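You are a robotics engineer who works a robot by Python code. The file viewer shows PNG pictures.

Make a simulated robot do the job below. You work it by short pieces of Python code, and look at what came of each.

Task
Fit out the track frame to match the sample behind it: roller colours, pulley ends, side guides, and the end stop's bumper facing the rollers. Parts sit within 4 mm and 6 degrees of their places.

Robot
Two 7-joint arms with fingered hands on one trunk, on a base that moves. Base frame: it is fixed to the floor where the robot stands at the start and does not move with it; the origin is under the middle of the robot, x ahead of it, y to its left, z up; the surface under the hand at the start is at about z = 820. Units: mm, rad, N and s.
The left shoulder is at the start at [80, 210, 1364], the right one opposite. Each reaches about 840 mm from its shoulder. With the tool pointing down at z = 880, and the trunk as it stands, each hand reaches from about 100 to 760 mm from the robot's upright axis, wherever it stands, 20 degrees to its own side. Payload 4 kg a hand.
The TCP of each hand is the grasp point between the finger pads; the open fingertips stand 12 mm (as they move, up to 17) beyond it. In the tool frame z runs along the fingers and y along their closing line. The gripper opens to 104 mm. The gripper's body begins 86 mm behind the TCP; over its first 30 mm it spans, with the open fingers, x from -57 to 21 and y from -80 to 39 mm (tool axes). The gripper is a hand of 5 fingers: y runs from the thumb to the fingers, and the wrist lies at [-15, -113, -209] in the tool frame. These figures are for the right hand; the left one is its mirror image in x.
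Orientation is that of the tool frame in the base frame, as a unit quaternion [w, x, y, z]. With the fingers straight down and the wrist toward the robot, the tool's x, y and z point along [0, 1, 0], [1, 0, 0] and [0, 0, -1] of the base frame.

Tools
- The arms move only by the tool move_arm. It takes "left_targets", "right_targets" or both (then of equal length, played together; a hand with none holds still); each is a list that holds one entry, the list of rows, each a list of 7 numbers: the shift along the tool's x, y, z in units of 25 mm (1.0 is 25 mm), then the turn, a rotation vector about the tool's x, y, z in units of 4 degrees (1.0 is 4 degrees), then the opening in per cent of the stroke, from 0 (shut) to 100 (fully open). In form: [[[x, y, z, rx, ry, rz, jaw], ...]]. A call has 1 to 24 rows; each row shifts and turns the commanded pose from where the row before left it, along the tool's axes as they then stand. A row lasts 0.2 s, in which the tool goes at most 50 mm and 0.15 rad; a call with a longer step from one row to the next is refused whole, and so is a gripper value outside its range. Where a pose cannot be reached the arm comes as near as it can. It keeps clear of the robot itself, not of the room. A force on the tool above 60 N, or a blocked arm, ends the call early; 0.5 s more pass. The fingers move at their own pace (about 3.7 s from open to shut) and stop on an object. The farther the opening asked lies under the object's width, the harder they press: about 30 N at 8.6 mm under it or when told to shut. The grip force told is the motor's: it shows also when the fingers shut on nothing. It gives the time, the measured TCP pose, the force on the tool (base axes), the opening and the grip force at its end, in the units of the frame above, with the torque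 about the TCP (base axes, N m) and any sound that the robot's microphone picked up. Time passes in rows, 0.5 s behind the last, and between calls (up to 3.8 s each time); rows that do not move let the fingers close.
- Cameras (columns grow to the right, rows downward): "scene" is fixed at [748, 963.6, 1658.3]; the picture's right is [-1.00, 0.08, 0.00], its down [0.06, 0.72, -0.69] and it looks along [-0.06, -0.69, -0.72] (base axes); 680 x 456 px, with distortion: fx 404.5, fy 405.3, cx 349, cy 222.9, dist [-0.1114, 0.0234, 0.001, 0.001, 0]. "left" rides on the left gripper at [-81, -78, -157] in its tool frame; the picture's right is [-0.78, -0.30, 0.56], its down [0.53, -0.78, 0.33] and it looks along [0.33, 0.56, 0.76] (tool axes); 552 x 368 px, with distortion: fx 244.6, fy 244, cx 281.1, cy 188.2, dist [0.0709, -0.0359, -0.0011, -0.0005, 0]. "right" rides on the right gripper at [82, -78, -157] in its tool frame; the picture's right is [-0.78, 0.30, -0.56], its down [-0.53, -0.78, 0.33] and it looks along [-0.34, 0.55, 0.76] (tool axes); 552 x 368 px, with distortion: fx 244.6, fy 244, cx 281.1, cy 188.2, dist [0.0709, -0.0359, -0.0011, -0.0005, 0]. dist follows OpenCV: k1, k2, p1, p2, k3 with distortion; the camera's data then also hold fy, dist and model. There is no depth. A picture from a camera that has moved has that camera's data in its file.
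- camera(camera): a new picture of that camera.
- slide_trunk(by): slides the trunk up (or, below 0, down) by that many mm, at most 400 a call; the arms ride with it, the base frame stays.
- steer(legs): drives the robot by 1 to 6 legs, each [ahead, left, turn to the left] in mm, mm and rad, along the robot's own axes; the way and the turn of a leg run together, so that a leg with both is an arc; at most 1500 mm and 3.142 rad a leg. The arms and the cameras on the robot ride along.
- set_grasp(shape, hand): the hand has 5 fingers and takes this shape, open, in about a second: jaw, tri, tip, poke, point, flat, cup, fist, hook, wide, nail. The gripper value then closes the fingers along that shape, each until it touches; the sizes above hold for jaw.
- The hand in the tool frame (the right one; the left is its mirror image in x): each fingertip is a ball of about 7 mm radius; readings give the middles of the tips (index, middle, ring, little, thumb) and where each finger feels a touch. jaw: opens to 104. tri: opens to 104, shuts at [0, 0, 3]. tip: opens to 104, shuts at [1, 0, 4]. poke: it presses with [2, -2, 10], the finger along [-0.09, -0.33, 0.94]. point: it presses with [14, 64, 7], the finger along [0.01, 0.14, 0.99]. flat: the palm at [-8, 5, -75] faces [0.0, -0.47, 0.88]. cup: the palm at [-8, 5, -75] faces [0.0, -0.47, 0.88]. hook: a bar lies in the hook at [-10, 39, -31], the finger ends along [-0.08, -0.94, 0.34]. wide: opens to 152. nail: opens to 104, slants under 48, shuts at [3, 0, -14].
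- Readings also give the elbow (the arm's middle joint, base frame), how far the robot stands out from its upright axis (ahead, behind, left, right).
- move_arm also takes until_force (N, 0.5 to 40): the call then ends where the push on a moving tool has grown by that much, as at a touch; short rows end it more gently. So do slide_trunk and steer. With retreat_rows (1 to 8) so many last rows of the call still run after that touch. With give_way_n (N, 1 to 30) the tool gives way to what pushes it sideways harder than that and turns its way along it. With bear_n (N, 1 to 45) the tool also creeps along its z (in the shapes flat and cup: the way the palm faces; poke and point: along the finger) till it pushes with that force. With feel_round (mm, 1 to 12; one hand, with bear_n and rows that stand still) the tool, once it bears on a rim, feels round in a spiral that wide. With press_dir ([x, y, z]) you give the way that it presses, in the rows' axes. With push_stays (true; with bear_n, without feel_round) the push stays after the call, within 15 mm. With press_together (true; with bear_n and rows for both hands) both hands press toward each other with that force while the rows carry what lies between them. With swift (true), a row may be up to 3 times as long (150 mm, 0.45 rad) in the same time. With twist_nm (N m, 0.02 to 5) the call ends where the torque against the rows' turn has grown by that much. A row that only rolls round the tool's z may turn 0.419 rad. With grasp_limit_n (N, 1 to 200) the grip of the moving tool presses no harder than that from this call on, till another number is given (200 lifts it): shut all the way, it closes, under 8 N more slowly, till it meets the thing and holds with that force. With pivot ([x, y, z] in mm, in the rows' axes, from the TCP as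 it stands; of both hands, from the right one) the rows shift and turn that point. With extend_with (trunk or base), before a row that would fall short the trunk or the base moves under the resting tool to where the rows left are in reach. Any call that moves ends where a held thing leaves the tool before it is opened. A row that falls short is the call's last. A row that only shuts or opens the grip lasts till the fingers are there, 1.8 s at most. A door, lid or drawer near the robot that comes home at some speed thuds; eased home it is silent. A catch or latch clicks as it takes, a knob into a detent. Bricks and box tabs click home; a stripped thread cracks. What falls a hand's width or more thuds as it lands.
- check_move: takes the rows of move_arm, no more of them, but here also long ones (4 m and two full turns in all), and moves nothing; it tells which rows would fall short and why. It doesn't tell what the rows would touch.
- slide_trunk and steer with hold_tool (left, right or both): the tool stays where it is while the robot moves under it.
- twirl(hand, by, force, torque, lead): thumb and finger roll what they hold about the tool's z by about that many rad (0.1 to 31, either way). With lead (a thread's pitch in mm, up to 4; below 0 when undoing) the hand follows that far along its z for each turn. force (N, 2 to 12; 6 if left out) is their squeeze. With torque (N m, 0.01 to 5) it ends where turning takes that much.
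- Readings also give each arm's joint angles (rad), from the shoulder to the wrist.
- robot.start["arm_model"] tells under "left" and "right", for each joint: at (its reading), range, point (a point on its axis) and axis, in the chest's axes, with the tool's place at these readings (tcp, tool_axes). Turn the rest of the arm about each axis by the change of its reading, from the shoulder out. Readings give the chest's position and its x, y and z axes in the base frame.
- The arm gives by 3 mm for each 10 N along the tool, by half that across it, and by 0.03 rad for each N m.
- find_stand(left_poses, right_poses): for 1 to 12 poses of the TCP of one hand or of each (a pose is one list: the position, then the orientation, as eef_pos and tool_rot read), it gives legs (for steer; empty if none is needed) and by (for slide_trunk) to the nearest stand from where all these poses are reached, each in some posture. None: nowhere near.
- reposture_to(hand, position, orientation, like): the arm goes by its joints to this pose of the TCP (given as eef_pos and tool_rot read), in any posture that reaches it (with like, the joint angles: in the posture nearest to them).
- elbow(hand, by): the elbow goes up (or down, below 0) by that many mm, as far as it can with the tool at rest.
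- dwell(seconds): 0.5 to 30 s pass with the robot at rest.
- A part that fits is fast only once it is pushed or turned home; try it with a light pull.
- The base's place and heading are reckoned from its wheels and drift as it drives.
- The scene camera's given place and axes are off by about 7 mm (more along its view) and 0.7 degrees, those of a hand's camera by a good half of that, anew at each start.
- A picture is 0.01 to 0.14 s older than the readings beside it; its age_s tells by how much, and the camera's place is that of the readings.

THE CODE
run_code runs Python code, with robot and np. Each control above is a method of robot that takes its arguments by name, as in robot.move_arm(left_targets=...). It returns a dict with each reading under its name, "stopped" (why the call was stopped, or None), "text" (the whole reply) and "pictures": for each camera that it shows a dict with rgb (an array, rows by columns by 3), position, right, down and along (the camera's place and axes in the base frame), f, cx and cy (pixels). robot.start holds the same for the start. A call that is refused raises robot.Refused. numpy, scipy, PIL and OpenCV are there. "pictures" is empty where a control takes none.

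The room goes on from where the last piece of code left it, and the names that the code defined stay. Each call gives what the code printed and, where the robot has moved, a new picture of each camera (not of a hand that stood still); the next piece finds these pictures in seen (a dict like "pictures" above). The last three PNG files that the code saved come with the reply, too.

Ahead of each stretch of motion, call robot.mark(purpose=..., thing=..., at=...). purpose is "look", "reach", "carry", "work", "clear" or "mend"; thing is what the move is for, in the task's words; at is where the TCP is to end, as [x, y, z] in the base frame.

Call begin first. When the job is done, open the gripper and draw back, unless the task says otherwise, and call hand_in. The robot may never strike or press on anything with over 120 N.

Request:
begin()

```text
The code runs in /workdir/runs/start0.
t: 0.0
left_eef_pos: [396.7, 269.3, 1131.3]
left_tool_rot: [0.0, 0.707, 0.708, 0.0]
left_force: [-0.4, 1.4, 0.0]
left_moment: [0.05, -0.05, -0.01]
left_grip_width: 103.6
left_gripper_force: 0.0
left_shape: jaw
left_fingertips: [[-6.4, 58.3, 3.9], [11.2, 58.5, 4.1], [27.5, 60.3, 0.1], [43.4, 57.0, -18.9], [0.4, -59.1, 1.8]]
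left_joint angles: [0.3, 0.323, 0.061, 2.281, 0.215, -1.983, -0.215]
left_elbow: [153.5, 231.2, 1074.9]
right_eef_pos: [512.2, -162.5, 1158.4]
right_tool_rot: [0.0, 0.707, 0.708, 0.0]
right_force: [-0.8, -0.1, 0.4]
right_moment: [0.01, -0.01, -0.02]
right_grip_width: 103.6
right_gripper_force: 0.1
right_shape: jaw
right_fingertips: [[6.4, 58.2, 3.2], [-10.4, 58.8, 3.6], [-27.3, 58.5, -0.1], [-43.7, 57.2, -18.8], [0.6, -59.3, 2.4]]
right_joint angles: [0.063, 0.644, -0.202, 1.901, 0.04, -1.892, 0.166]
right_elbow: [243.9, -226.9, 1112.4]
trunk travel left (down, up): [-739.0, 101.0]
robot x, y, heading: [-1.3, -0.6, -0.001]
stands out: [587.0, 270.0, 332.0, 278.0]
chest position: [4.1, 1.0, 1364.7]
chest axes: [[1.0, 0.0, -0.0022], [0.0, 1.0, -0.0002], [0.0022, 0.0002, 1.0]]
at 0 s; pictures: scene, right, left
```

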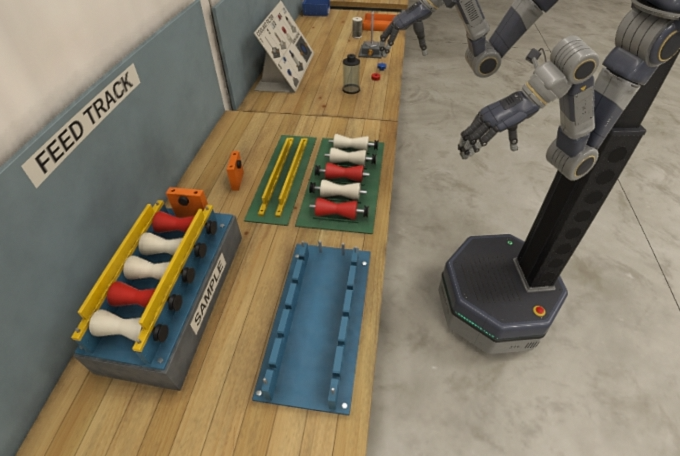

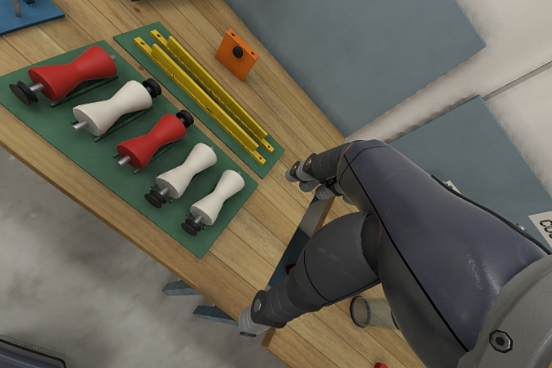

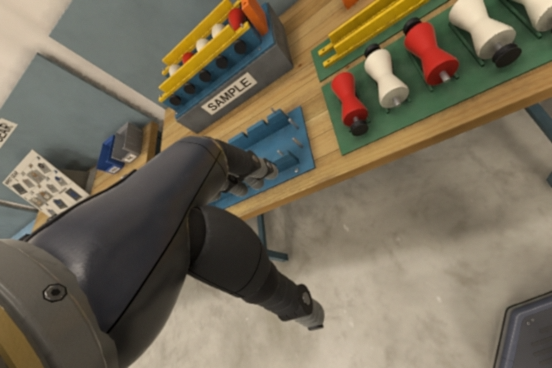

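```python
import cv2, json
from PIL import Image
print(robot.start.keys())
for k,v in robot.start['pictures'].items():
    print(k,{a:(b if a!='rgb' else b.shape) for a,b in v.items()})
print(robot.start['arm_model'])
P0=robot.start['pictures']
def crop(p,box,s,name):
    im=Image.fromarray(p['rgb'] if isinstance(p,dict) else p).crop(box)
    im=im.resize((im.width*s,im.height*s),Image.LANCZOS); im.save(name)
crop(P0['scene'],(60,170,260,400),5,'a.png')
crop(P0['scene'],(230,225,400,425),6,'b.png')
crop(P0['scene'],(210,120,400,245),6,'c.png')
```

```text
dict_keys(['stopped', 'text', 't', 'left_eef_pos', 'left_tool_rot', 'left_force', 'left_moment', 'left_grip_width', 'left_gripper_force', 'left_shape', 'left_fingertips', 'left_joint angles', 'left_elbow', 'right_eef_pos', 'right_tool_rot', 'right_force', 'right_moment', 'right_grip_width', 'right_gripper_force', 'right_shape', 'right_fingertips', 'right_joint angles', 'right_elbow', 'trunk travel left (down, up)', 'robot x, y, heading', 'stands out', 'chest position', 'chest axes', 'pictures', 'arm_model'])
scene {'position': array([ 748. ,  963.6, 1658.3]), 'right': array([-0.9968,  0.0802,  0.    ]), 'down': array([ 0.0577,  0.7169, -0.6948]), 'along': array([-0.0557, -0.6926, -0.7192]), 'f': 404.5, 'cx': 349.0, 'cy': 222.9, 'fy': 405.3, 'dist': array([-0.1114,  0.0234,  0.001 ,  0.001 ,  0.    ]), 'model': 'radial', 'age_s': 0.083, 'rgb': (456, 680, 3)}
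right {'position': array([ 432.6,  -82.2, 1316. ]), 'right': array([ 0.295 , -0.7778,  0.555 ]), 'down': array([-0.7778, -0.5329, -0.3334]), 'along': array([ 0.5551, -0.3333, -0.7621]), 'f': 244.6, 'cx': 281.1, 'cy': 188.2, 'fy': 244.0, 'dist': array([ 0.0709, -0.0359, -0.0011, -0.0005,  0.    ]), 'model': 'radial', 'age_s': 0.021, 'rgb': (368, 552, 3)}
left {'position': array([ 317. ,  188.3, 1288.1]), 'right': array([-0.2968, -0.7762, -0.5563]), 'down': array([-0.7771,  0.5348, -0.3318]), 'along': array([ 0.5551,  0.3339, -0.7618]), 'f': 244.6, 'cx': 281.1, 'cy': 188.2, 'fy': 244.0, 'dist': array([ 0.0709, -0.0359, -0.0011, -0.0005,  0.    ]), 'model': 'radial', 'age_s': 0.028, 'rgb': (368, 552, 3)}
{'left': {'at': [0.30002, 0.32358, 0.06161, 2.28115, 0.2152, -1.98217, -0.21485], 'range': [[-1.8675, 1.8675], [-1.15192, 2.16421], [-2.56563, 2.56563], [0.03491, 2.56563], [-2.86234, 2.86234], [-2.00713, 2.00713], [-3.00197, 3.00197]], 'point': [[76.8, 209.7, 70.3], [76.9, 209.7, 0.3], [104.5, 218.2, -85.0], [151.0, 231.2, -290.3], [180.1, 244.1, -197.5], [276.3, 283.9, -22.1], [318.6, 283.9, -77.9]], 'axis': [[-0.0022, -0.0002, 1.0], [0.2956, -0.9553, 0.0005], [-0.3058, -0.0942, 0.9474], [0.3507, -0.9363, 0.0202], [-0.4716, -0.1952, -0.8599], [0.1698, -0.977, 0.1286], [-0.6045, -0.0002, 0.7966]], 'slides': [False, False, False, False, False, False, False], 'tcp': [390.5, 269.0, -231.0], 'tool_axes': [[0.0, 1.0, 0.0002], [1.0, 0.0, 0.0034], [0.0034, 0.0002, -1.0]]}, 'right': {'at': [0.0637, 0.6449, -0.20316, 1.90101, 0.03979, -1.89159, 0.16633], 'range': [[-1.8675, 1.8675], [-1.15192, 2.16421], [-2.56563, 2.56563], [0.03491, 2.56563], [-2.86234, 2.86234], [-2.00713, 2.00713], [-3.00197, 3.00197]], 'point': [[76.8, -210.3, 70.2], [76.9, -210.3, 0.2], [131.1, -213.7, -71.6],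 [241.6, -224.7, -250.9], [278.3, -210.1, -161.2], [391.5, -178.3, 5.5], [433.8, -178.3, -50.2]], 'axis': [[0.0022, 0.0002, -1.0], [-0.0637, -0.998, -0.0004], [0.6017, -0.0381, -0.7978], [0.0983, -0.9877, 0.1213], [0.5548, 0.1556, 0.8173], [0.131, -0.9864, 0.0988], [0.6047, 0.0006, -0.7964]], 'slides': [False, False, False, False, False, False, False], 'tcp': [505.8, -163.2, -203.3], 'tool_axes': [[0.0009, 1.0, 0.0014], [1.0, -0.0009, 0.0037], [0.0037, 0.0014, -1.0]]}}
at 0 s; pictures: a.png, b.png, c.png
```

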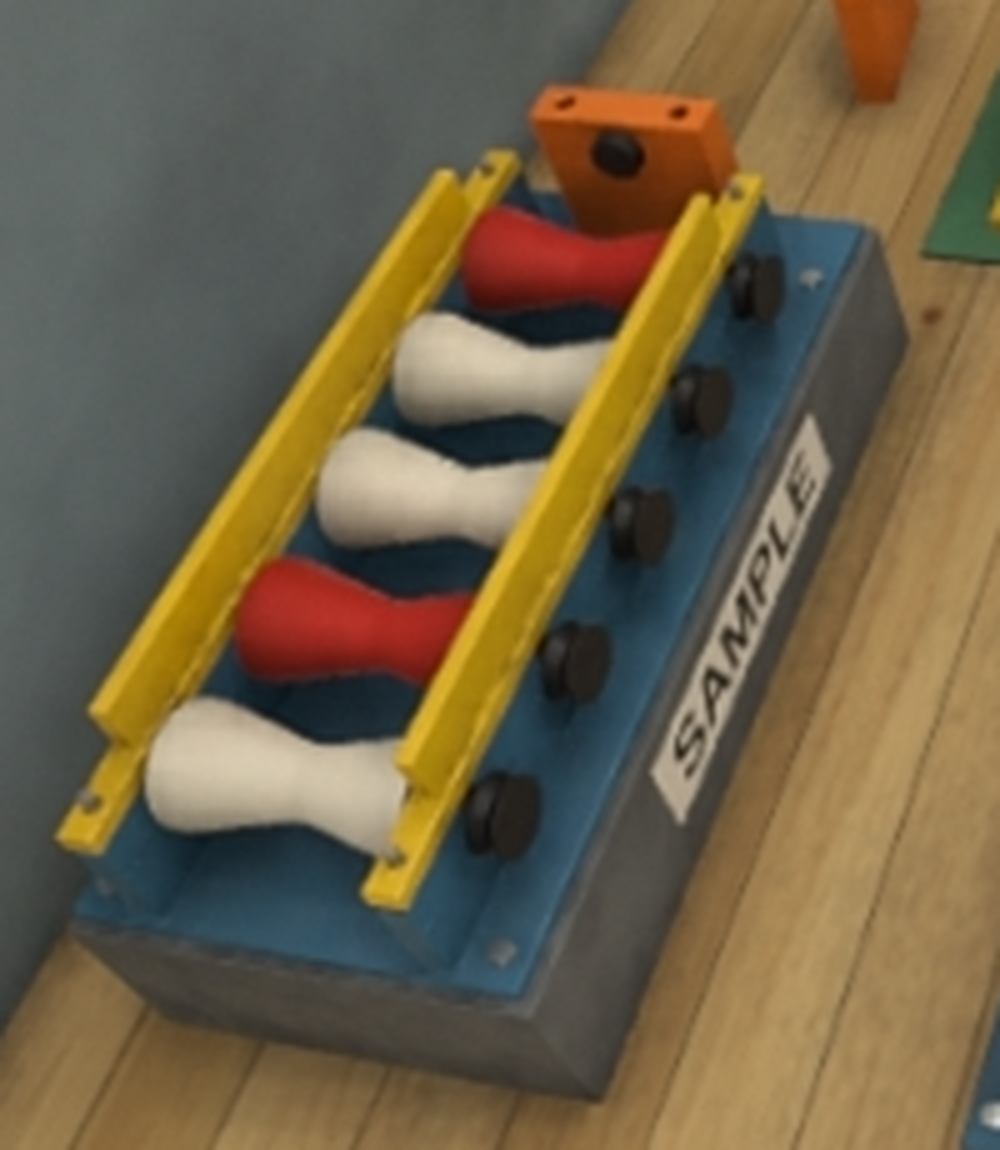

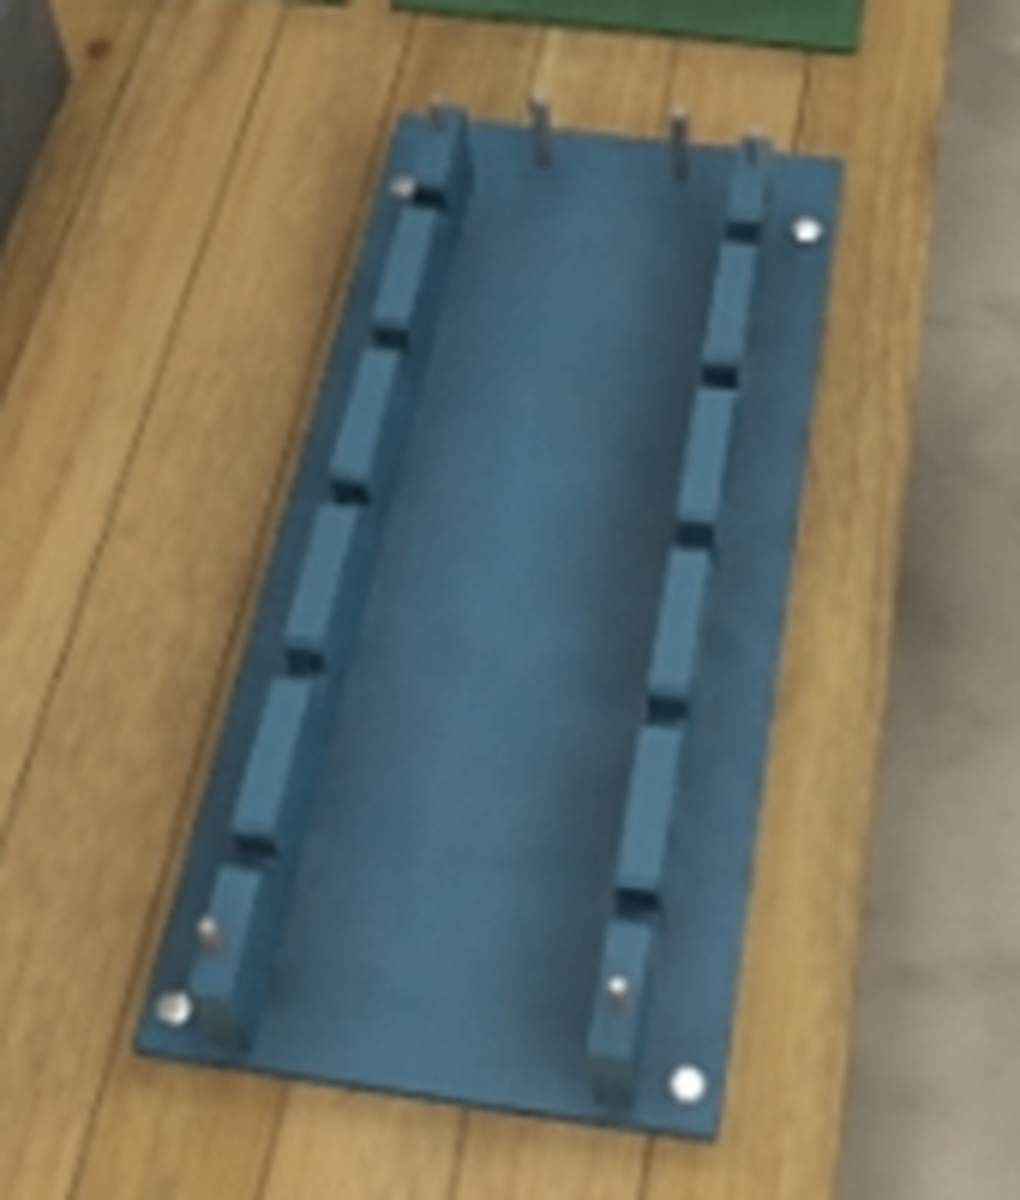

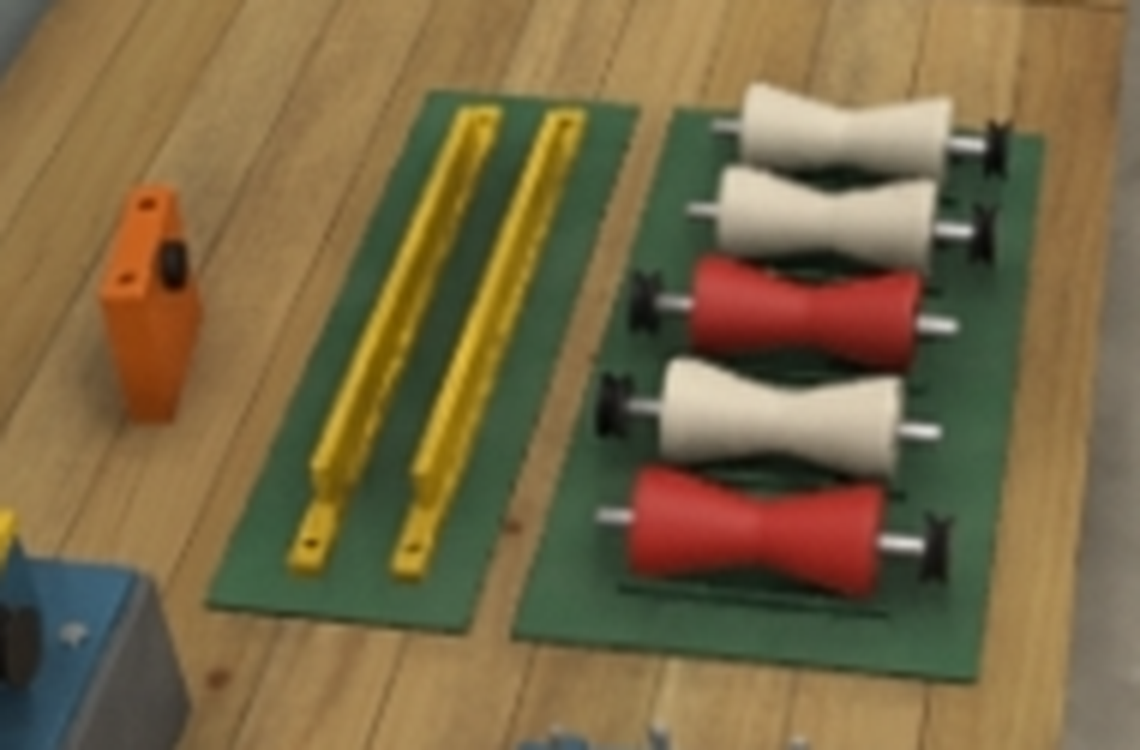

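```python
def avg(cam,n=8):
    ps=[robot.camera(camera=cam) for i in range(n)]
    p=dict(ps[-1]['pictures'][cam])
    p['rgb']=np.clip(np.mean([q['pictures'][cam]['rgb'].astype(float) for q in ps],0)+0.5,0,255).astype(np.uint8)
    return p
r=robot.camera(camera='scene'); print(r.keys()); print(r['text'])
S0=avg('scene'); R0=avg('right'); L0=avg('left')
crop(R0,(0,0,300,270),4,'a.png')
crop(L0,(150,0,552,220),3,'b.png')
crop(S0,(210,120,400,245),7,'c.png')
```

```text
dict_keys(['stopped', 'text', 'taken', 'pictures'])
taken
at 0 s; pictures: a.png, b.png, c.png
```

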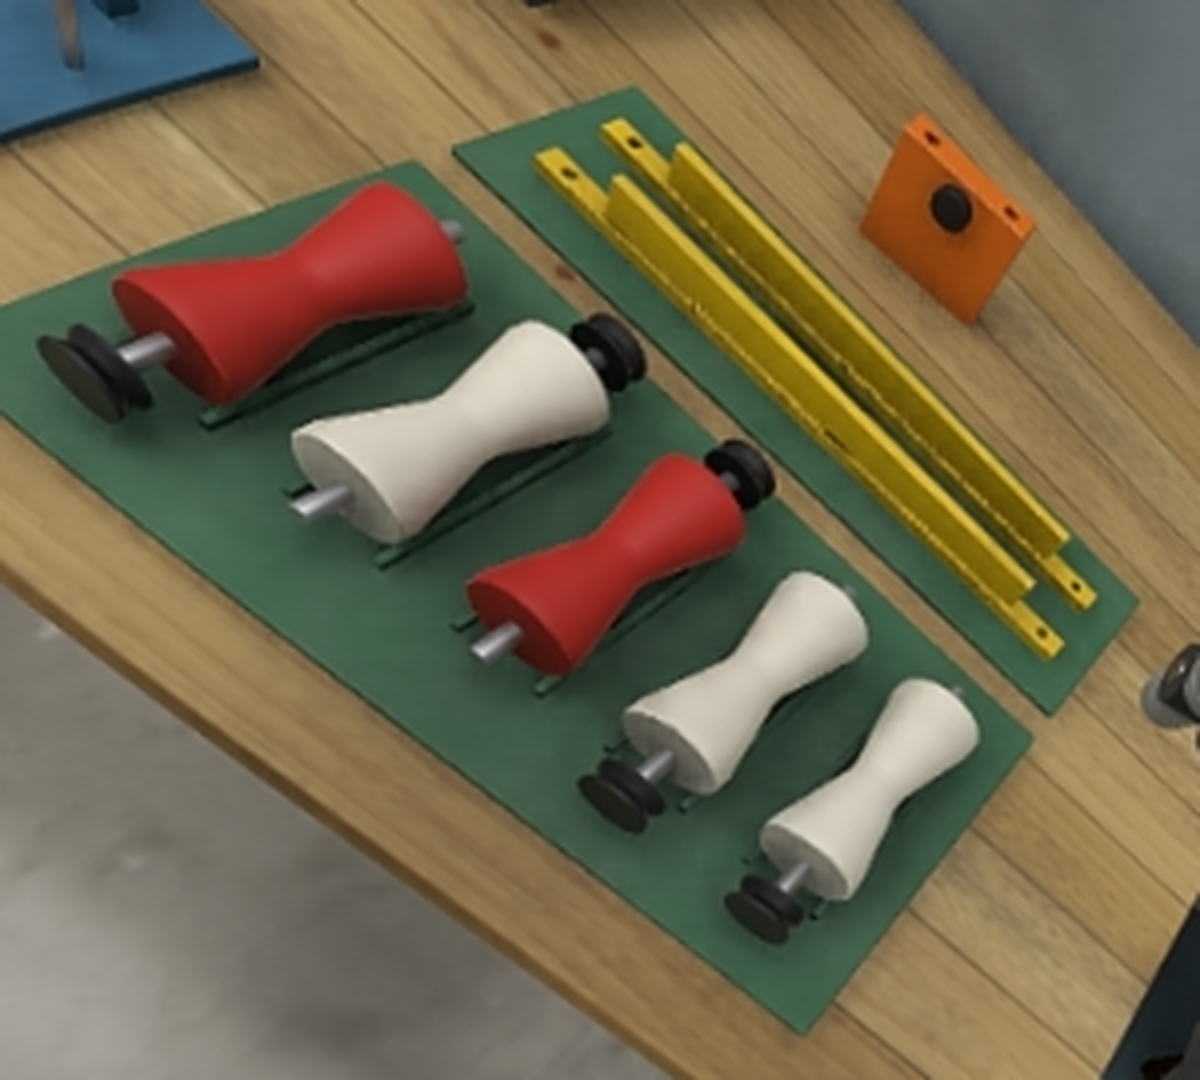

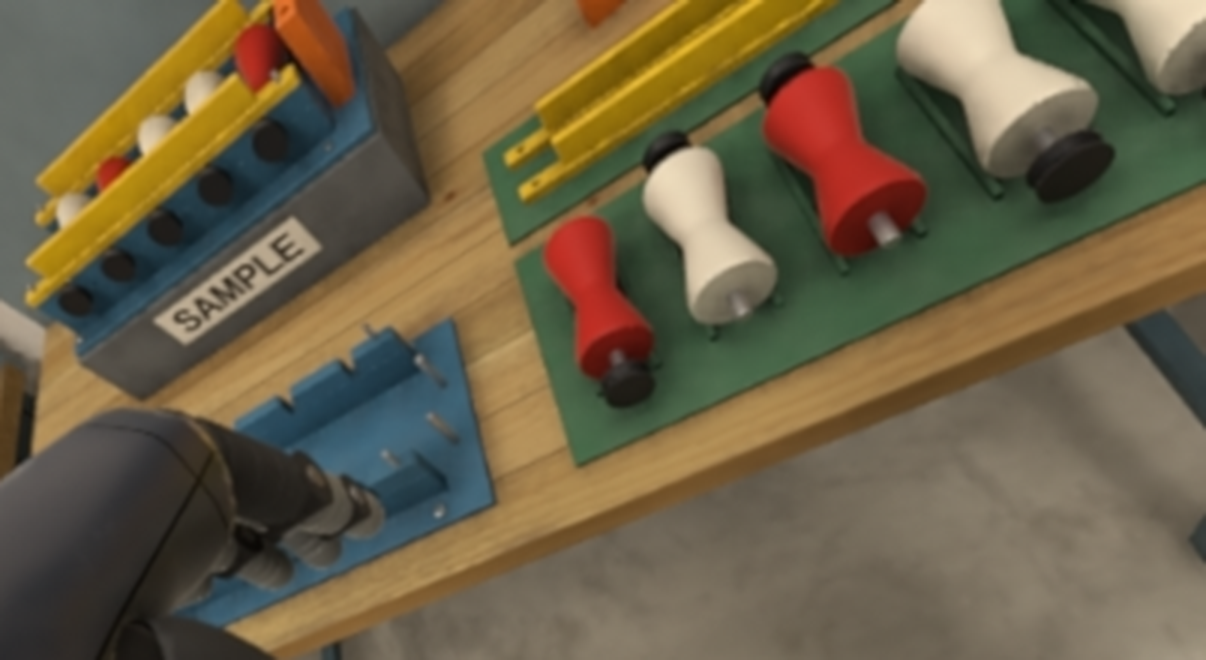

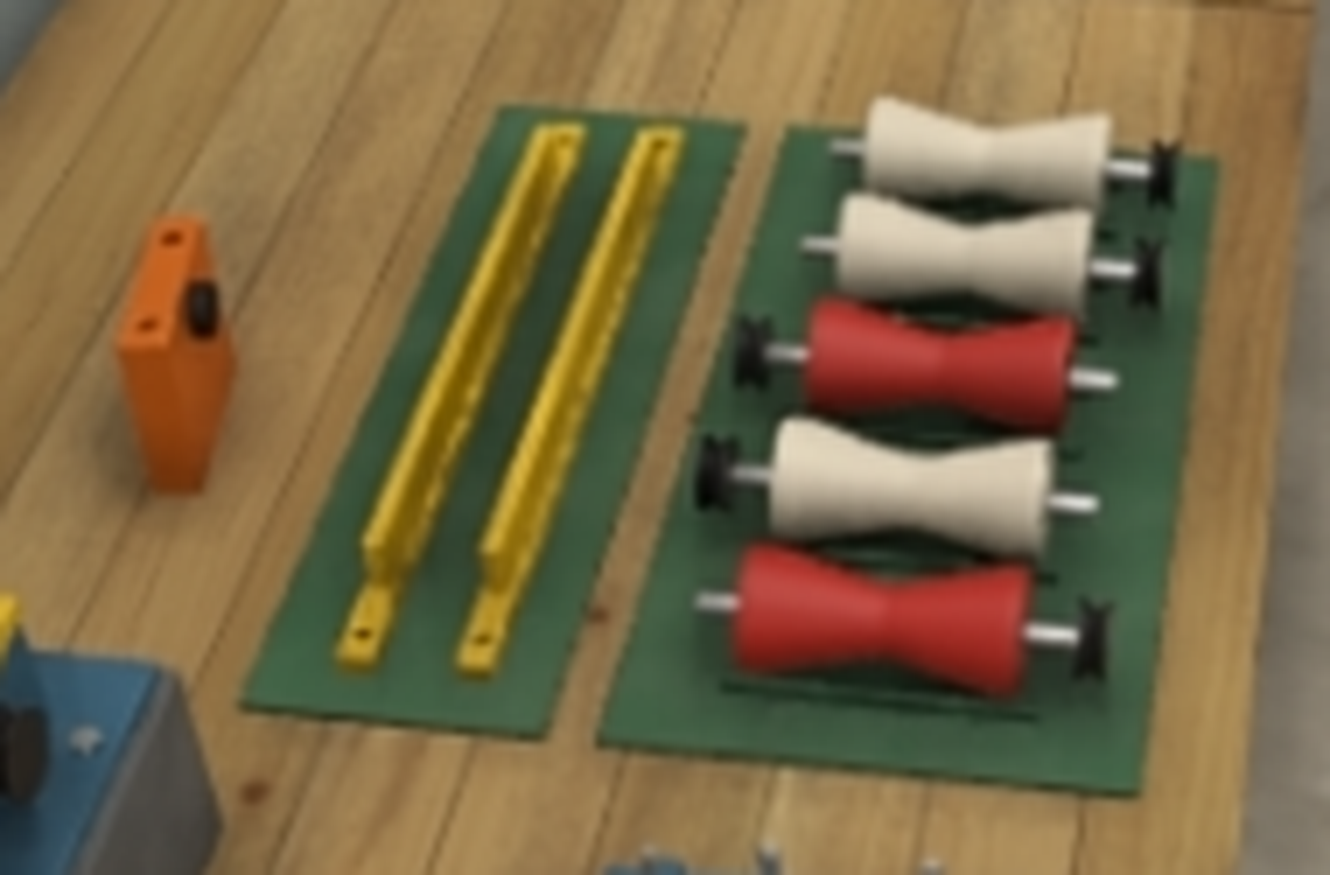

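```python
from scipy.spatial.transform import Rotation as Rot
from scipy.optimize import least_squares
np.set_printoptions(precision=2,suppress=True,linewidth=160)
def Kof(p): return np.array([[p['f'],0,p['cx']],[0,p['fy'],p['cy']],[0,0,1.]])
def Rof(p):
    M=np.array([p['right'],p['down'],p['along']]).T
    u,s,vt=np.linalg.svd(M); return u@vt
def ray(p,uv):
    n=cv2.undistortPointsIter(np.array([[uv]],float),Kof(p),np.array(p['dist'],float),None,None,(3,100,1e-9))[0,0]
    d=Rof(p)@np.array([n[0],n[1],1.]); return np.array(p['position'],float),d/np.linalg.norm(d)
def proj(p,X):
    X=np.atleast_2d(np.array(X,float)); c=(X-p['position'])@Rof(p)
    x=c[:,0]/c[:,2]; y=c[:,1]/c[:,2]; k1,k2,p1,p2,k3=p['dist']; r2=x*x+y*y
    f=1+k1*r2+k2*r2*r2
    xd=x*f+2*p1*x*y+p2*(r2+2*x*x); yd=y*f+p1*(r2+2*y*y)+2*p2*x*y
    return np.stack([p['f']*xd+p['cx'],p['fy']*yd+p['cy']],1)
def onz(p,uv,z):
    o,d=ray(p,uv); return o+d*(z-o[2])/d[2]
def tri(obs):
    A=np.zeros((3,3));b=np.zeros(3)
    for p,uv in obs:
        o,d=ray(p,uv); M=np.eye(3)-np.outer(d,d); A+=M;b+=M@o
    X=np.linalg.solve(A,b)
    return X,[ (proj(p,X)[0]-uv).round(1) for p,uv in obs]
def cp(box,s): return lambda u,v:np.array([box[0]+(u+0.5)/s-0.5,box[1]+(v+0.5)/s-0.5])
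sa=cp((210,120),7); ra=cp((0,0),4); la=cp((150,0),3); sb=cp((230,225),6); sc=cp((60,170),5)
F={
'mat1_nl':[(S0,sa(1139,796)),(L0,la(579,465))],
'mat1_fl':[(S0,sa(597,743)),(L0,la(515,263)),(R0,ra(414,159))],
'mat1_nr':[(S0,sa(1220,157)),(R0,ra(804,1033))],
'mat1_fr':[(S0,sa(787,126)),(R0,ra(1032,738))],
'mat2_nl':[(S0,sa(546,737)),(L0,la(511,244)),(R0,ra(453,150))],
'mat2_fl':[(S0,sa(241,706)),(L0,la(484,151)),(R0,ra(637,86))],
'mat2_nr':[(S0,sa(747,123)),(R0,ra(1049,714))],
'mat2_fr':[(S0,sa(501,104)),(R0,ra(1139,602))],
'g1_hl':[(S0,sa(482,639)),(L0,la(532,187)),(R0,ra(569,173))],
'g2_hl':[(S0,sa(363,634)),(L0,la(518,152)),(R0,ra(634,142))],
'g1_hr':[(S0,sa(660,146)),(R0,ra(1042,632))],
'g2_hr':[(S0,sa(563,141)),(R0,ra(1076,586))],
'st_hl':[(S0,sa(148,325)),(R0,ra(932,137))],
'st_hr':[(S0,sa(172,238)),(R0,ra(1011,212))],
'knot1':[(S0,sa(598,613)),(R0,ra(564,271))],
'knot2':[(S0,sa(254,792)),(R0,ra(548,40)),(L0,la(449,195))],
'fr_fr':[(S0,sb(402,116)),(R0,ra(258,60)),(L0,la(452,320))],
'fr_nr':[(S0,sb(843,159)),(L0,la(495,502))],
'pin_fr':[(S0,sb(436,100)),(L0,la(366,327))],
'pin_nr':[(S0,sb(754,138)),(L0,la(386,453))],
'spin_f':[(S0,sb(539,99)),(L0,la(419,357))],
'spin_n':[(S0,sb(679,112)),(L0,la(431,415))],
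'bolt_nr':[(S0,sb(805,230)),(L0,la(439,512))],
}
for k,o in F.items(): print(k,*tri(o))
```

```text
mat1_nl [623.85 222.55 841.79] [array([0.2, 0.2]), array([ 0. , -0.4])]
mat1_fl [834.15 179.58 840.93] [array([0.8, 1.1]), array([ 0.2, -1.3]), array([ 0.2, -0.5])]
mat1_nr [ 537.04 -183.69  857.38] [array([-0.4, -0.2]), array([-0.7,  0.6])]
mat1_fr [ 744.24 -226.7   854.16] [array([0.7, 0.7]), array([ 1.3, -0.8])]
mat2_nl [854.82 174.   840.81] [array([0.8, 1. ]), array([ 0.3, -1. ]), array([ 0.4, -0.7])]
mat2_fl [978.48 148.57 841.96] [array([1. , 1.2]), array([-0.2, -0.9]), array([ 1. , -0.3])]
mat2_nr [ 764.3  -229.68  855.26] [array([0.7, 0.6]), array([ 1.1, -0.7])]
mat2_fr [ 887.05 -257.35  853.37] [array([1. , 1.2]), array([ 1.7, -1. ])]
g1_hl [879.74 132.63 853.51] [array([1. , 1.9]), array([ 1.1, -2.4]), array([-0.2, -1.5])]
g2_hl [928.65 125.24 853.32] [array([1.1, 1.8]), array([ 0.8, -2.1]), array([ 0.2, -1.2])]
g1_hr [ 806.98 -202.33  862.5 ] [array([0.7, 0.7]), array([ 1.2, -0.7])]
g2_hr [ 854.26 -209.56  862.77] [array([0.8, 0.9]), array([ 1.4, -0.8])]
st_hl [1017.55    2.45  924.51] [array([1.1, 1.4]), array([ 1.8, -1.2])]
st_hr [1014.1   -56.1   925.67] [array([1.2, 1.5]), array([ 2. , -1.3])]
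knot1 [834.55 102.92 841.04] [array([0.9, 0.6]), array([ 1.4, -0.7])]
knot2 [968.82 193.97 837.77] [array([1.3, 1.5]), array([ 1.2, -1.2]), array([ 0.3, -0.8])]
fr_fr [828.36 247.4  840.89] [array([1. , 1.2]), array([ 0.3, -0.8]), array([ 0.4, -1.2])]
fr_nr [637.3  287.18 844.03] [array([0.3, 0.3]), array([ 0. , -0.5])]
pin_fr [808.12 300.55 910.85] [array([0.8, 1. ]), array([-0.1, -1.4])]
pin_nr [681.21 327.81 910.08] [array([0.2, 0.2]), array([ 0. , -0.3])]
spin_f [767.46 279.26 885.63] [array([0.4, 0.5]), array([-0. , -0.7])]
spin_n [708.76 291.09 885.68] [array([0.4, 0.4]), array([ 0. , -0.7])]
bolt_nr [657.84 328.68 847.82] [array([0.6, 0.5]), array([ 0. , -0.8])]
at 0 s; pictures: none, as the robot has not moved
```

```python
th=np.radians(-12.0); U=np.array([np.cos(th),np.sin(th),0]); V=np.array([-np.sin(th),np.cos(th),0]); Z=np.array([0,0,1.])
uv=lambda X:np.array([X@U,X@V,X[2]])
for k,o in F.items(): print(k,uv(tri(o)[0]))
for n,p,z in [('fr_nl',sb(716,1138),835),('fr_fl',sb(135,1050),835),('pin_nl',sb(617,987),900),('pin_fl',sb(207,928),900),('edge',(368,455),828),('edge',(390,225),842),
  ('s1n',sb(744,232),897),('s2n',sb(719,377),895),('s3n',sb(694,535),893),('s4n',sb(666,710),891),('s5n',sb(637,902),889),('s1f',sb(425,197),897),('s5f',sb(252,848),889),('samp_nl',sc(603,1100),830),('samp_nr',sc(908,340),838),('wall',(224,112),850)]:
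    print(n,uv(onz(S0,p,z)))
crop(S0,(400,0,680,380),3,'a.png')
crop(L0,(0,0,552,368),2,'b.png')
crop(R0,(0,0,552,368),2,'c.png')
```

```text
mat1_nl [563.95 347.39 841.79]
mat1_fl [778.58 349.09 840.93]
mat1_nr [563.49 -68.02 857.38]
mat1_fr [775.11 -67.01 854.16]
mat2_nl [799.96 347.92 840.81]
mat2_fl [926.21 348.76 841.96]
mat2_nr [795.35 -65.76 855.26]
mat2_fr [921.17 -67.3  853.37]
g1_hl [832.94 312.64 853.51]
g2_hl [882.32 315.58 853.32]
g1_hr [831.41 -30.13 862.5 ]
g2_hr [879.16 -27.37 862.77]
st_hl [994.8  213.96 924.51]
st_hr [1003.61  155.97  925.67]
knot1 [794.91 274.19 841.04]
knot2 [907.32 391.16 837.77]
fr_fr [758.82 414.22 840.89]
fr_nr [563.67 413.4  844.03]
pin_fr [727.98 462.   910.85]
pin_nr [598.16 462.28 910.08]
spin_f [692.63 432.72 885.63]
spin_n [632.75 432.09 885.68]
bolt_nr [575.13 458.27 847.82]
fr_nl [566.56 829.46 835.  ]
fr_fl [765.05 828.07 835.  ]
pin_nl [600.76 808.1  900.  ]
pin_fl [734.39 807.49 900.  ]
edge [521.51 898.33 828.  ]
edge [518.24 309.32 842.  ]
s1n [597.97 499.95 897.  ]
s2n [599.11 568.98 895.  ]
s3n [599.41 637.38 893.  ]
s4n [599.81 706.3  891.  ]
s5n [599.64 774.9  889.  ]
s1f [727.89 498.96 897.  ]
s5f [729.55 774.15 889.  ]
samp_nl [923.07 830.34 830.  ]
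samp_nr [919.95 405.79 838.  ]
wall [1190.77 -207.    850.  ]
at 0 s; pictures: a.png, b.png, c.png
```

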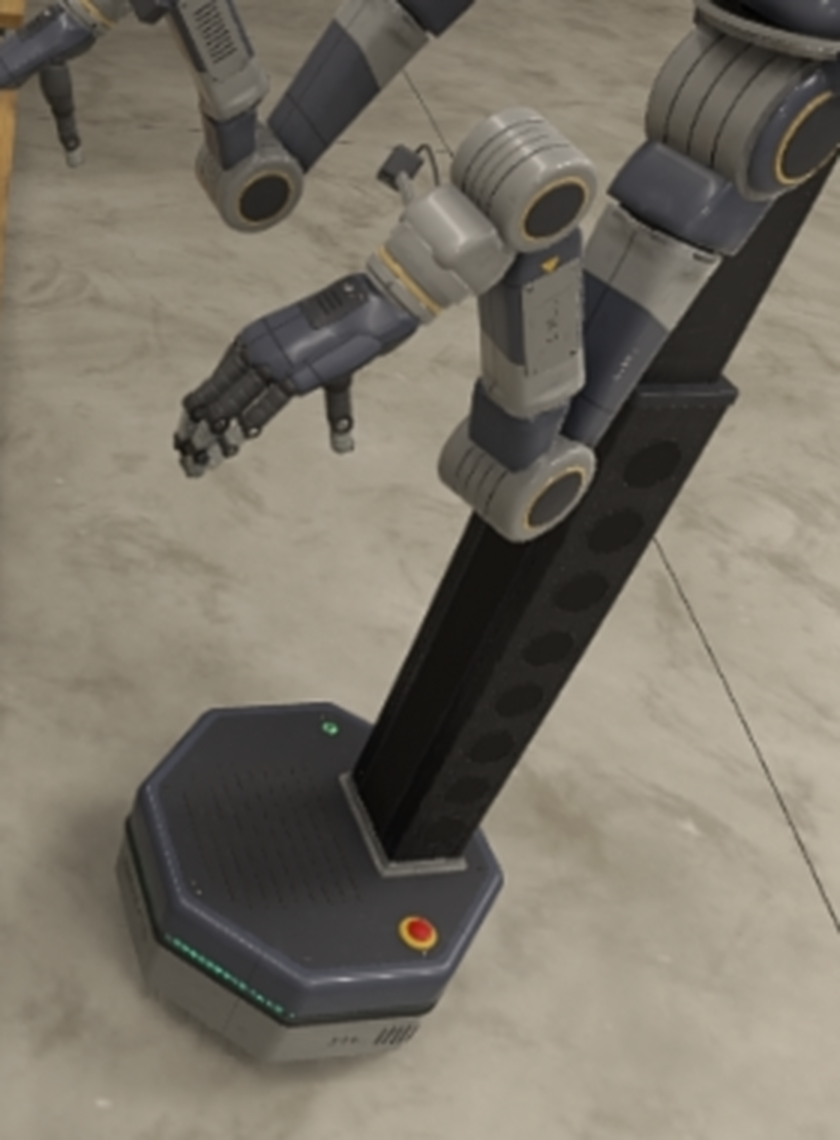

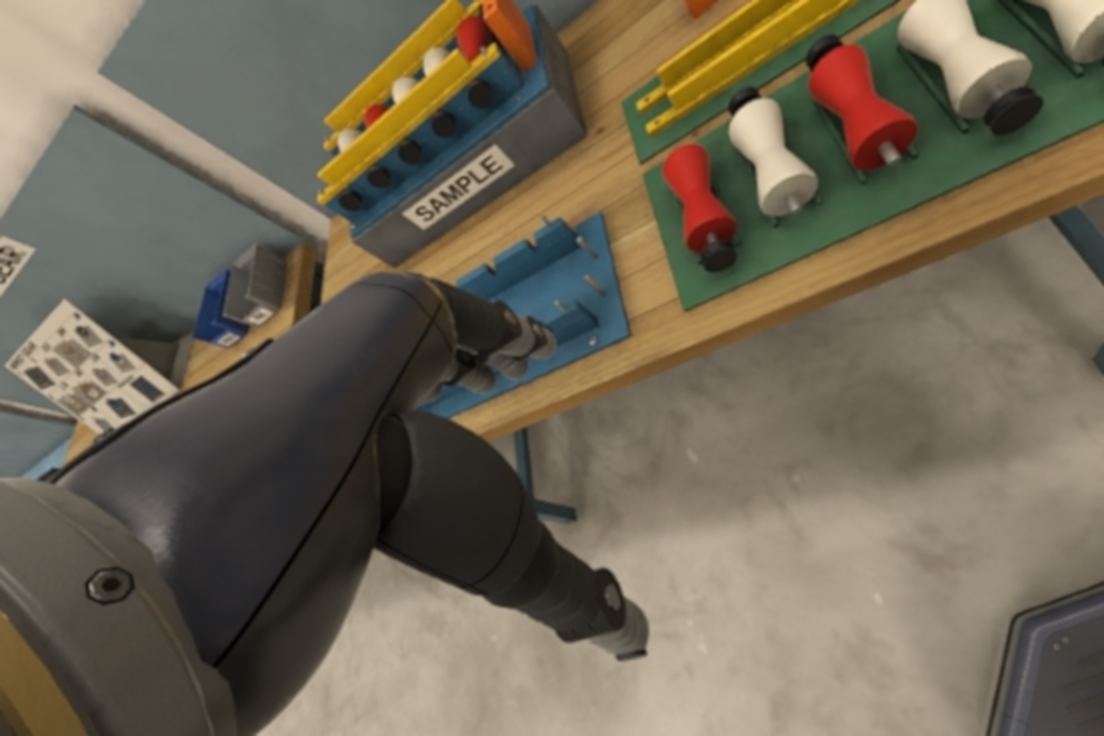

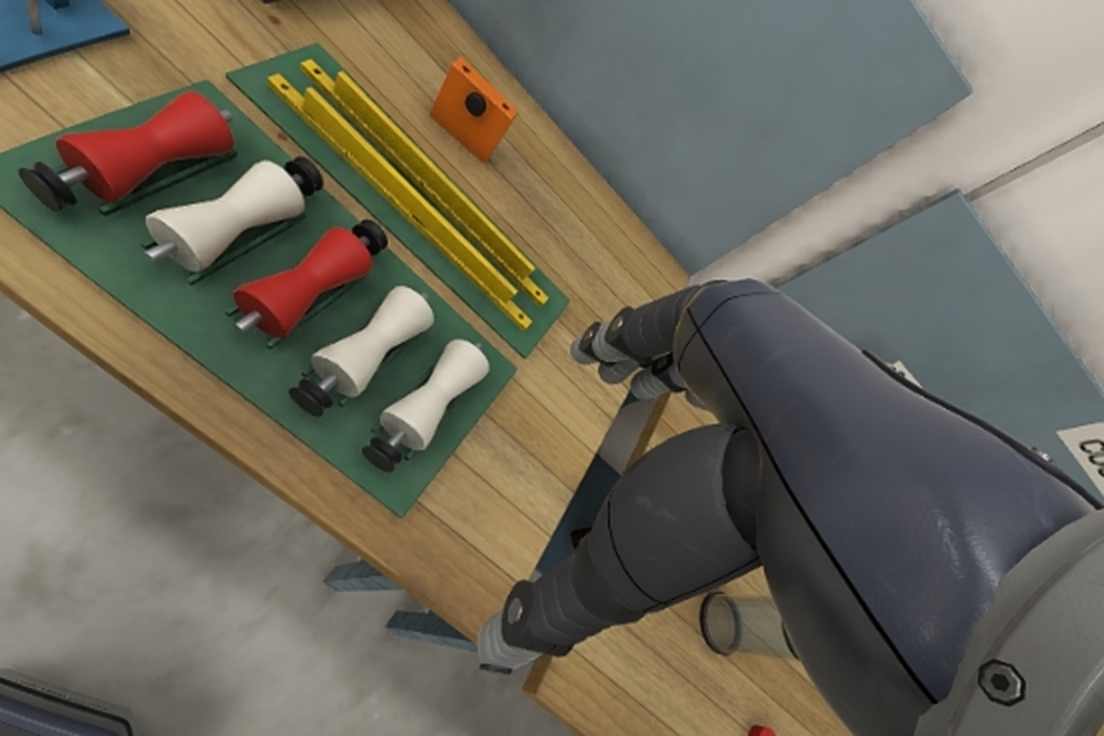

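```python
AM=robot.start['arm_model']
def rodr(a,t):
    Kx=np.array([[0,-a[2],a[1]],[a[2],0,-a[0]],[-a[1],a[0],0]]); return np.eye(3)+np.sin(t)*Kx+(1-np.cos(t))*Kx@Kx
AMn={h:{k:np.array(v,float) for k,v in AM[h].items()} for h in AM}
for h in AMn: AMn[h]['axis']/=np.linalg.norm(AMn[h]['axis'],axis=1)[:,None]
def fk(h,q):
    m=AMn[h]; R=np.eye(3); t=np.zeros(3); ps=[];ax=[]
    for i in range(7):
        ps.append(R@m['point'][i]+t); ax.append(R@m['axis'][i])
        Ri=rodr(m['axis'][i],q[i]-m['at'][i]); t=t+R@(m['point'][i]-Ri@m['point'][i]); R=R@Ri
    return R@m['tcp']+t, R@m['tool_axes'].T, np.array(ps), np.array(ax)
def ik(h,p,Rt,q0,it=60,center=0.02):
    m=AMn[h]; q=np.array(q0,float); lo,hi=m['range'].T
    for k in range(it):
        x,R,ps,ax=fk(h,q)
        e=np.r_[(p-x)/300,Rot.from_matrix(Rt@R.T).as_rotvec()]
        J=np.vstack([np.cross(ax,x-ps).T/300,ax.T])
        Ji=J.T@np.linalg.inv(J@J.T+1e-3*np.eye(6))
        g=np.clip(0.35-(q-lo),0,None)-np.clip(0.35-(hi-q),0,None)
        dq=Ji@e+(np.eye(7)-Ji@J)@g*0.3*(k<it-10)
        dq*=min(1,0.3/ (np.abs(dq).max()+1e-9))
        q=np.clip(q+dq,lo+0.02,hi-0.02)
        if np.abs(dq).max()<1e-4: break
    x,R,ps,ax=fk(h,q)
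    return q,np.linalg.norm(p-x)+300*np.linalg.norm(Rot.from_matrix(Rt@R.T).as_rotvec()),min((q-lo).min(),(hi-q).min()),ps[3]
RD=np.array([[0,1,0],[1,0,0],[0,0,-1.]]).T
def Rz(a): return Rot.from_rotvec([0,0,np.radians(a)]).as_matrix()
def simpath(h,stand,wps,q0=None,verbose=True):
    q=AMn[h]['at'].copy() if q0 is None else q0.copy()
    x,R,_,_=fk(h,q); cur=np.r_[x+stand,0] if q0 is None else np.array(wps[0],float)
    out=[]
    for w in wps:
        w=np.array(w,float); n=int(max(np.linalg.norm(w[:3]-cur[:3])/50,abs(w[3]-cur[3])/10,1))+1
        me=0;mm=9;ez=9e9
        for s in np.linspace(0,1,n+1)[1:]:
            c=cur+(w-cur)*s
            q,e,mg,el=ik(h,c[:3]-stand,Rz(c[3])@RD,q,it=25); me=max(me,e);mm=min(mm,mg)
        cur=w; out.append((me,mm))
        if verbose: print(h,w,'err %.1f marg %.2f'%(me,mm),q,(el+stand).round())
    return q,out
st=np.array([300,400,1364.])
for h,s in (('right',90),('left',-90)):
    simpath(h,st,[(665,0,950,s),(665,0,865,s),(665,0,980,s),(665,775,980,s),(665,775,885,s),(665,220,980,s)])
    print()
    simpath(h,st,[(665,140,980,-90),(665,140,865,-90),(665,140,980,-90),(665,706,980,90),(665,706,885,90)])
    print()
    simpath(h,st,[(880,142,980,0),(880,142,865,0),(880,142,980,0),(730,637,980,0),(730,637,920,0),(600,637,920,0),(1000,185,1000,0),(1000,185,900,8),(1000,185,1000,8),(663,432,1000,-90),(663,432,900,-90)])
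    print()
```

```text
right [665.   0. 950.  90.] err 0.0 marg 0.15 [ 1.41  0.8  -1.21  1.19  1.35 -1.76 -1.87] [ 394.  -22. 1151.]
right [665.   0. 865.  90.] err 0.0 marg 0.34 [ 1.33  0.75 -1.27  0.93  1.32 -1.59 -2.06] [ 406.   -9. 1141.]
right [665.   0. 980.  90.] err 0.0 marg 0.29 [ 1.45  0.94 -1.36  1.25  1.53 -1.71 -1.8 ] [ 386.  -50. 1183.]
right [665. 775. 980.  90.] err 0.1 marg 0.26 [-0.87  1.18 -0.98  0.3   1.28 -0.8  -0.63] [ 566.  388. 1241.]
right [665. 775. 885.  90.] err 275.7 marg 0.02 [-1.12  1.22 -0.73  0.05  1.57 -0.61 -1.21] [ 509.  433. 1247.]
right [665. 220. 980.  90.] err 0.0 marg 0.31 [ 1.32  0.65 -1.5   1.73  1.27 -1.53 -1.24] [ 403.   11. 1124.]

right [665. 140. 980. -90.] err 0.0 marg 0.03 [-0.52  0.09  0.31  1.84 -0.73 -1.98  1.5 ] [ 382.  200. 1064.]
right [665. 140. 865. -90.] err 0.0 marg 0.13 [-0.56 -0.    0.32  1.54 -0.63 -1.68  1.78] [ 358.  185. 1064.]
right [665. 140. 980. -90.] err 0.0 marg 0.03 [-0.6   0.1   0.39  1.84 -0.74 -1.97  1.49] [ 382.  202. 1064.]
right [665. 706. 980.  90.] err 0.0 marg 0.06 [-0.91  0.82 -0.04  0.83  0.43 -1.14 -0.71] [ 504.  352. 1146.]
right [665. 706. 885.  90.] err 0.0 marg 0.46 [-0.92  0.83 -0.01  0.5   0.51 -0.85 -0.89] [ 503.  355. 1147.]

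right [880. 142. 980.   0.] err 0.0 marg 0.26 [ 0.26  0.45 -0.14  1.41  0.14 -1.21 -0.12] [ 486.  158. 1086.]
right [880. 142. 865.   0.] err 0.0 marg 0.91 [ 0.25  0.38 -0.15  1.11  0.15 -0.85 -0.17] [ 468.  163. 1079.]
right [880. 142. 980.   0.] err 0.0 marg 0.79 [ 0.26  0.45 -0.14  1.41  0.14 -1.21 -0.12] [ 486.  158. 1086.]
right [730. 637. 980.   0.] err 0.0 marg 0.55 [-0.85  0.82 -0.48  0.89 -0.26 -1.43  1.24] [ 521.  340. 1147.]
right [730. 637. 920.   0.] err 0.0 marg 0.66 [-0.88  0.8  -0.49  0.72 -0.28 -1.26  1.33] [ 514.  340. 1143.]
right [600. 637. 920.   0.] err 0.0 marg 0.49 [-1.03  0.62 -0.55  1.02 -0.33 -1.52  1.51] [ 469.  323. 1111.]
right [1000.  185. 1000.    0.] err 0.0 marg 0.49 [ 0.12  0.86 -0.18  0.83  0.13 -1.04  0.02] [ 591.  161. 1155.]
right [1000.  185.  900.    8.] err 0.0 marg 0.44 [ 0.11  0.87 -0.17  0.47  0.29 -0.71 -0.26] [ 593.  162. 1157.]
right [1000.  185. 1000.    8.] err 0.0 marg 0.58 [ 0.14  0.88 -0.19  0.8   0.25 -1.04 -0.17] [ 593.  155. 1159.]
right [ 663.  432. 1000.  -90.] err 10.4 marg 0.02 [-1.5   0.91  1.15  1.2  -1.41 -1.91  1.92] [ 376.  422. 1173.]
right [663. 432. 900. -90.] err 0.0 marg 0.24 [-1.47  0.9   1.42  0.95 -1.5  -1.63  2.11] [ 381.  425. 1177.]

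left [665.   0. 950. -90.] err 249.7 marg 0.02 [-1.09  1.35 -0.39  0.05  1.02 -0.64 -1.  ] [ 518.  357. 1282.]
left [665.   0. 865. -90.] err 355.6 marg 0.02 [-1.09  1.29 -0.28  0.05  1.15 -0.51 -1.24] [ 513.  361. 1264.]
left [665.   0. 980. -90.] err 270.0 marg 0.02 [-1.07  1.35 -0.44  0.05  1.   -0.71 -0.91] [ 524.  361. 1282.]
left [665. 775. 980. -90.] err 0.0 marg 0.03 [ 1.44  0.83 -1.27  1.33  1.42 -1.77 -1.74] [ 387.  828. 1158.]
left [665. 775. 885. -90.] err 0.0 marg 0.34 [ 1.4   0.75 -1.36  1.09  1.36 -1.58 -1.94] [ 393.  812. 1142.]
left [665. 220. 980. -90.] err 0.0 marg 0.42 [-0.07  0.77 -1.16  1.34  0.95 -1.08 -0.44] [ 580.  613. 1143.]

left [665. 140. 980. -90.] err 0.0 marg 0.08 [-0.57  0.75 -0.59  1.05  0.71 -1.13 -0.55] [ 545.  516. 1133.]
left [665. 140. 865. -90.] err 0.0 marg 0.66 [-0.65  0.71 -0.57  0.7   0.82 -0.82 -0.78] [ 529.  508. 1126.]
left [665. 140. 980. -90.] err 0.0 marg 0.81 [-0.56  0.75 -0.59  1.05  0.72 -1.13 -0.55] [ 546.  517. 1133.]
left [665. 706. 980.  90.] err 0.0 marg 0.10 [ 0.1   0.07 -0.17  1.87 -0.68 -1.9   1.4 ] [ 378.  613. 1064.]
left [665. 706. 885.  90.] err 0.0 marg 0.24 [ 0.1  -0.02 -0.16  1.62 -0.65 -1.63  1.6 ] [ 351.  610. 1065.]

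left [880. 142. 980.   0.] err 258.5 marg 0.02 [-0.92  1.42 -0.38  0.05 -0.23 -0.8   1.17] [ 562.  381. 1301.]
left [880. 142. 865.   0.] err 335.9 marg 0.02 [-0.95  1.29 -0.42  0.05 -0.25 -0.63  1.31] [ 548.  384. 1264.]
left [880. 142. 980.   0.] err 422.6 marg 0.02 [-0.92  1.42 -0.39  0.05 -0.21 -0.8   1.17] [ 562.  381. 1301.]
left [730. 637. 980.   0.] err 0.0 marg 0.35 [ 0.25 -0.04 -0.07  1.97  0.11 -1.29 -0.17] [ 347.  603. 1065.]
left [730. 637. 920.   0.] err 0.0 marg 0.67 [ 0.25 -0.11 -0.07  1.81  0.12 -1.07 -0.21] [ 327.  598. 1068.]
left [600. 637. 920.   0.] err 0.0 marg 0.46 [ 0.28 -0.59  0.05  2.1   0.27 -0.91 -0.41] [ 201.  559. 1126.]
left [1000.  185. 1000.    0.] err 503.6 marg 0.02 [-0.86  1.58 -0.63  0.05  0.19 -0.6   0.86] [ 582.  390. 1350.]
left [1000.  185.  900.    8.] err 467.7 marg 0.02 [-0.85  1.37 -0.68  0.05  0.1  -0.64  1.18] [ 578.  399. 1290.]
left [1000.  185. 1000.    8.] err 579.6 marg 0.02 [-0.76  1.42 -0.67  0.05  0.11 -0.91  1.09] [ 599.  416. 1305.]
left [ 663.  432. 1000.  -90.] err 101.8 marg 0.02 [ 0.49  0.29 -0.83  1.79  0.82 -1.67 -1.01] [ 434.  656. 1073.]
left [663. 432. 900. -90.] err 0.0 marg 0.41 [ 0.54  0.14 -0.85  1.55  0.72 -1.45 -1.27] [ 395.  638. 1066.]
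at 0 s; pictures: none, as the robot has not moved
```

```python
def q2R(q): return Rot.from_quat([q[1],q[2],q[3],q[0]]).as_matrix()
def R2q(R):
    q=Rot.from_matrix(R).as_quat(); return [float(q[3]),float(q[0]),float(q[1]),float(q[2])]
def torows(p,R,poses,jaw=100):
    rows=[]
    for i,(p2,R2) in enumerate(poses):
        j=jaw[i] if hasattr(jaw,'__len__') else jaw
        rows.append([float(a) for a in np.r_[R.T@(p2-p)/25,np.degrees(Rot.from_matrix(R.T@R2).as_rotvec())/4,j]]); p,R=p2,R2
    return rows
def chk(st,hd,wps):
    p=np.array(robot.start['right_eef_pos']);R=q2R(robot.start['right_tool_rot'])
    poses=[(Rz(-hd)@(np.array(w[:3],float)-[st[0],st[1],st[2]-1364]),Rz(w[3]-hd)@RD) for w in wps]
    return robot.check_move(right_targets=[torows(p,R,poses)])['text']
st=(290,440,1364)
print(chk(st,0,[(665,0,950,90),(665,0,860,90),(665,0,960,90),(665,637,960,90),(665,637,885,90)]))
print(chk(st,0,[(665,210,950,-90),(665,210,860,-90),(665,210,950,-90),(665,490,970,0),(665,775,950,90),(665,775,885,90)]))
print(chk(st,0,[(1000,185,1000,8),(1000,185,905,8),(1000,185,980,8),(663,432,980,-90),(663,432,905,-90)]))
print(chk(st,0,[(1000,185,1000,98),(1000,185,905,98),(1000,185,980,98),(663,432,980,0),(663,432,905,0)]))
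print(chk(st,0,[(880,142,980,0),(880,142,860,0),(880,142,980,0),(730,637,980,0),(730,637,920,0),(600,637,980,0),(600,637,920,0)]))
```

```text
every row is in reach
right fingertips at the last pose, as now bent (base frame): [[367.0, 255.0, 883.0], [385.0, 256.0, 882.0], [402.0, 256.0, 886.0], [416.0, 254.0, 905.0], [373.0, 138.0, 884.0]]
every row is in reach
right fingertips at the last pose, as now bent (base frame): [[368.0, 393.0, 884.0], [385.0, 394.0, 883.0], [402.0, 394.0, 887.0], [417.0, 392.0, 906.0], [374.0, 276.0, 884.0]]
every row is in reach
right fingertips at the last pose, as now bent (base frame): [[377.0, -66.0, 903.0], [360.0, -67.0, 902.0], [343.0, -67.0, 906.0], [328.0, -65.0, 925.0], [371.0, 51.0, 904.0]]
right hand would fall short: row 1, 2, 3, 4 (row 1: joint 4 at its end (1 is at the shoulder); short by 60.0 mm and 0.367 rad; another posture of the arm reaches the last pose; with extend_with the robot looks for a place from which the rows are in reach)
right fingertips at the last pose, as now bent (base frame): [[429.0, -2.0, 903.0], [430.0, -19.0, 902.0], [430.0, -36.0, 906.0], [428.0, -51.0, 925.0], [312.0, -8.0, 904.0]]
right hand would fall short: row 6, 7 (row 6: the arm would meet the other arm; short by 36.0 mm and 0.0 rad; the last pose is in reach with the trunk moved by -150.0 mm; with extend_with the robot looks for a place from which the rows are in reach)
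right fingertips at the last pose, as now bent (base frame): [[366.0, 203.0, 918.0], [367.0, 186.0, 917.0], [367.0, 169.0, 921.0], [365.0, 154.0, 940.0], [249.0, 197.0, 919.0]]
at 0 s; pictures: scene
```

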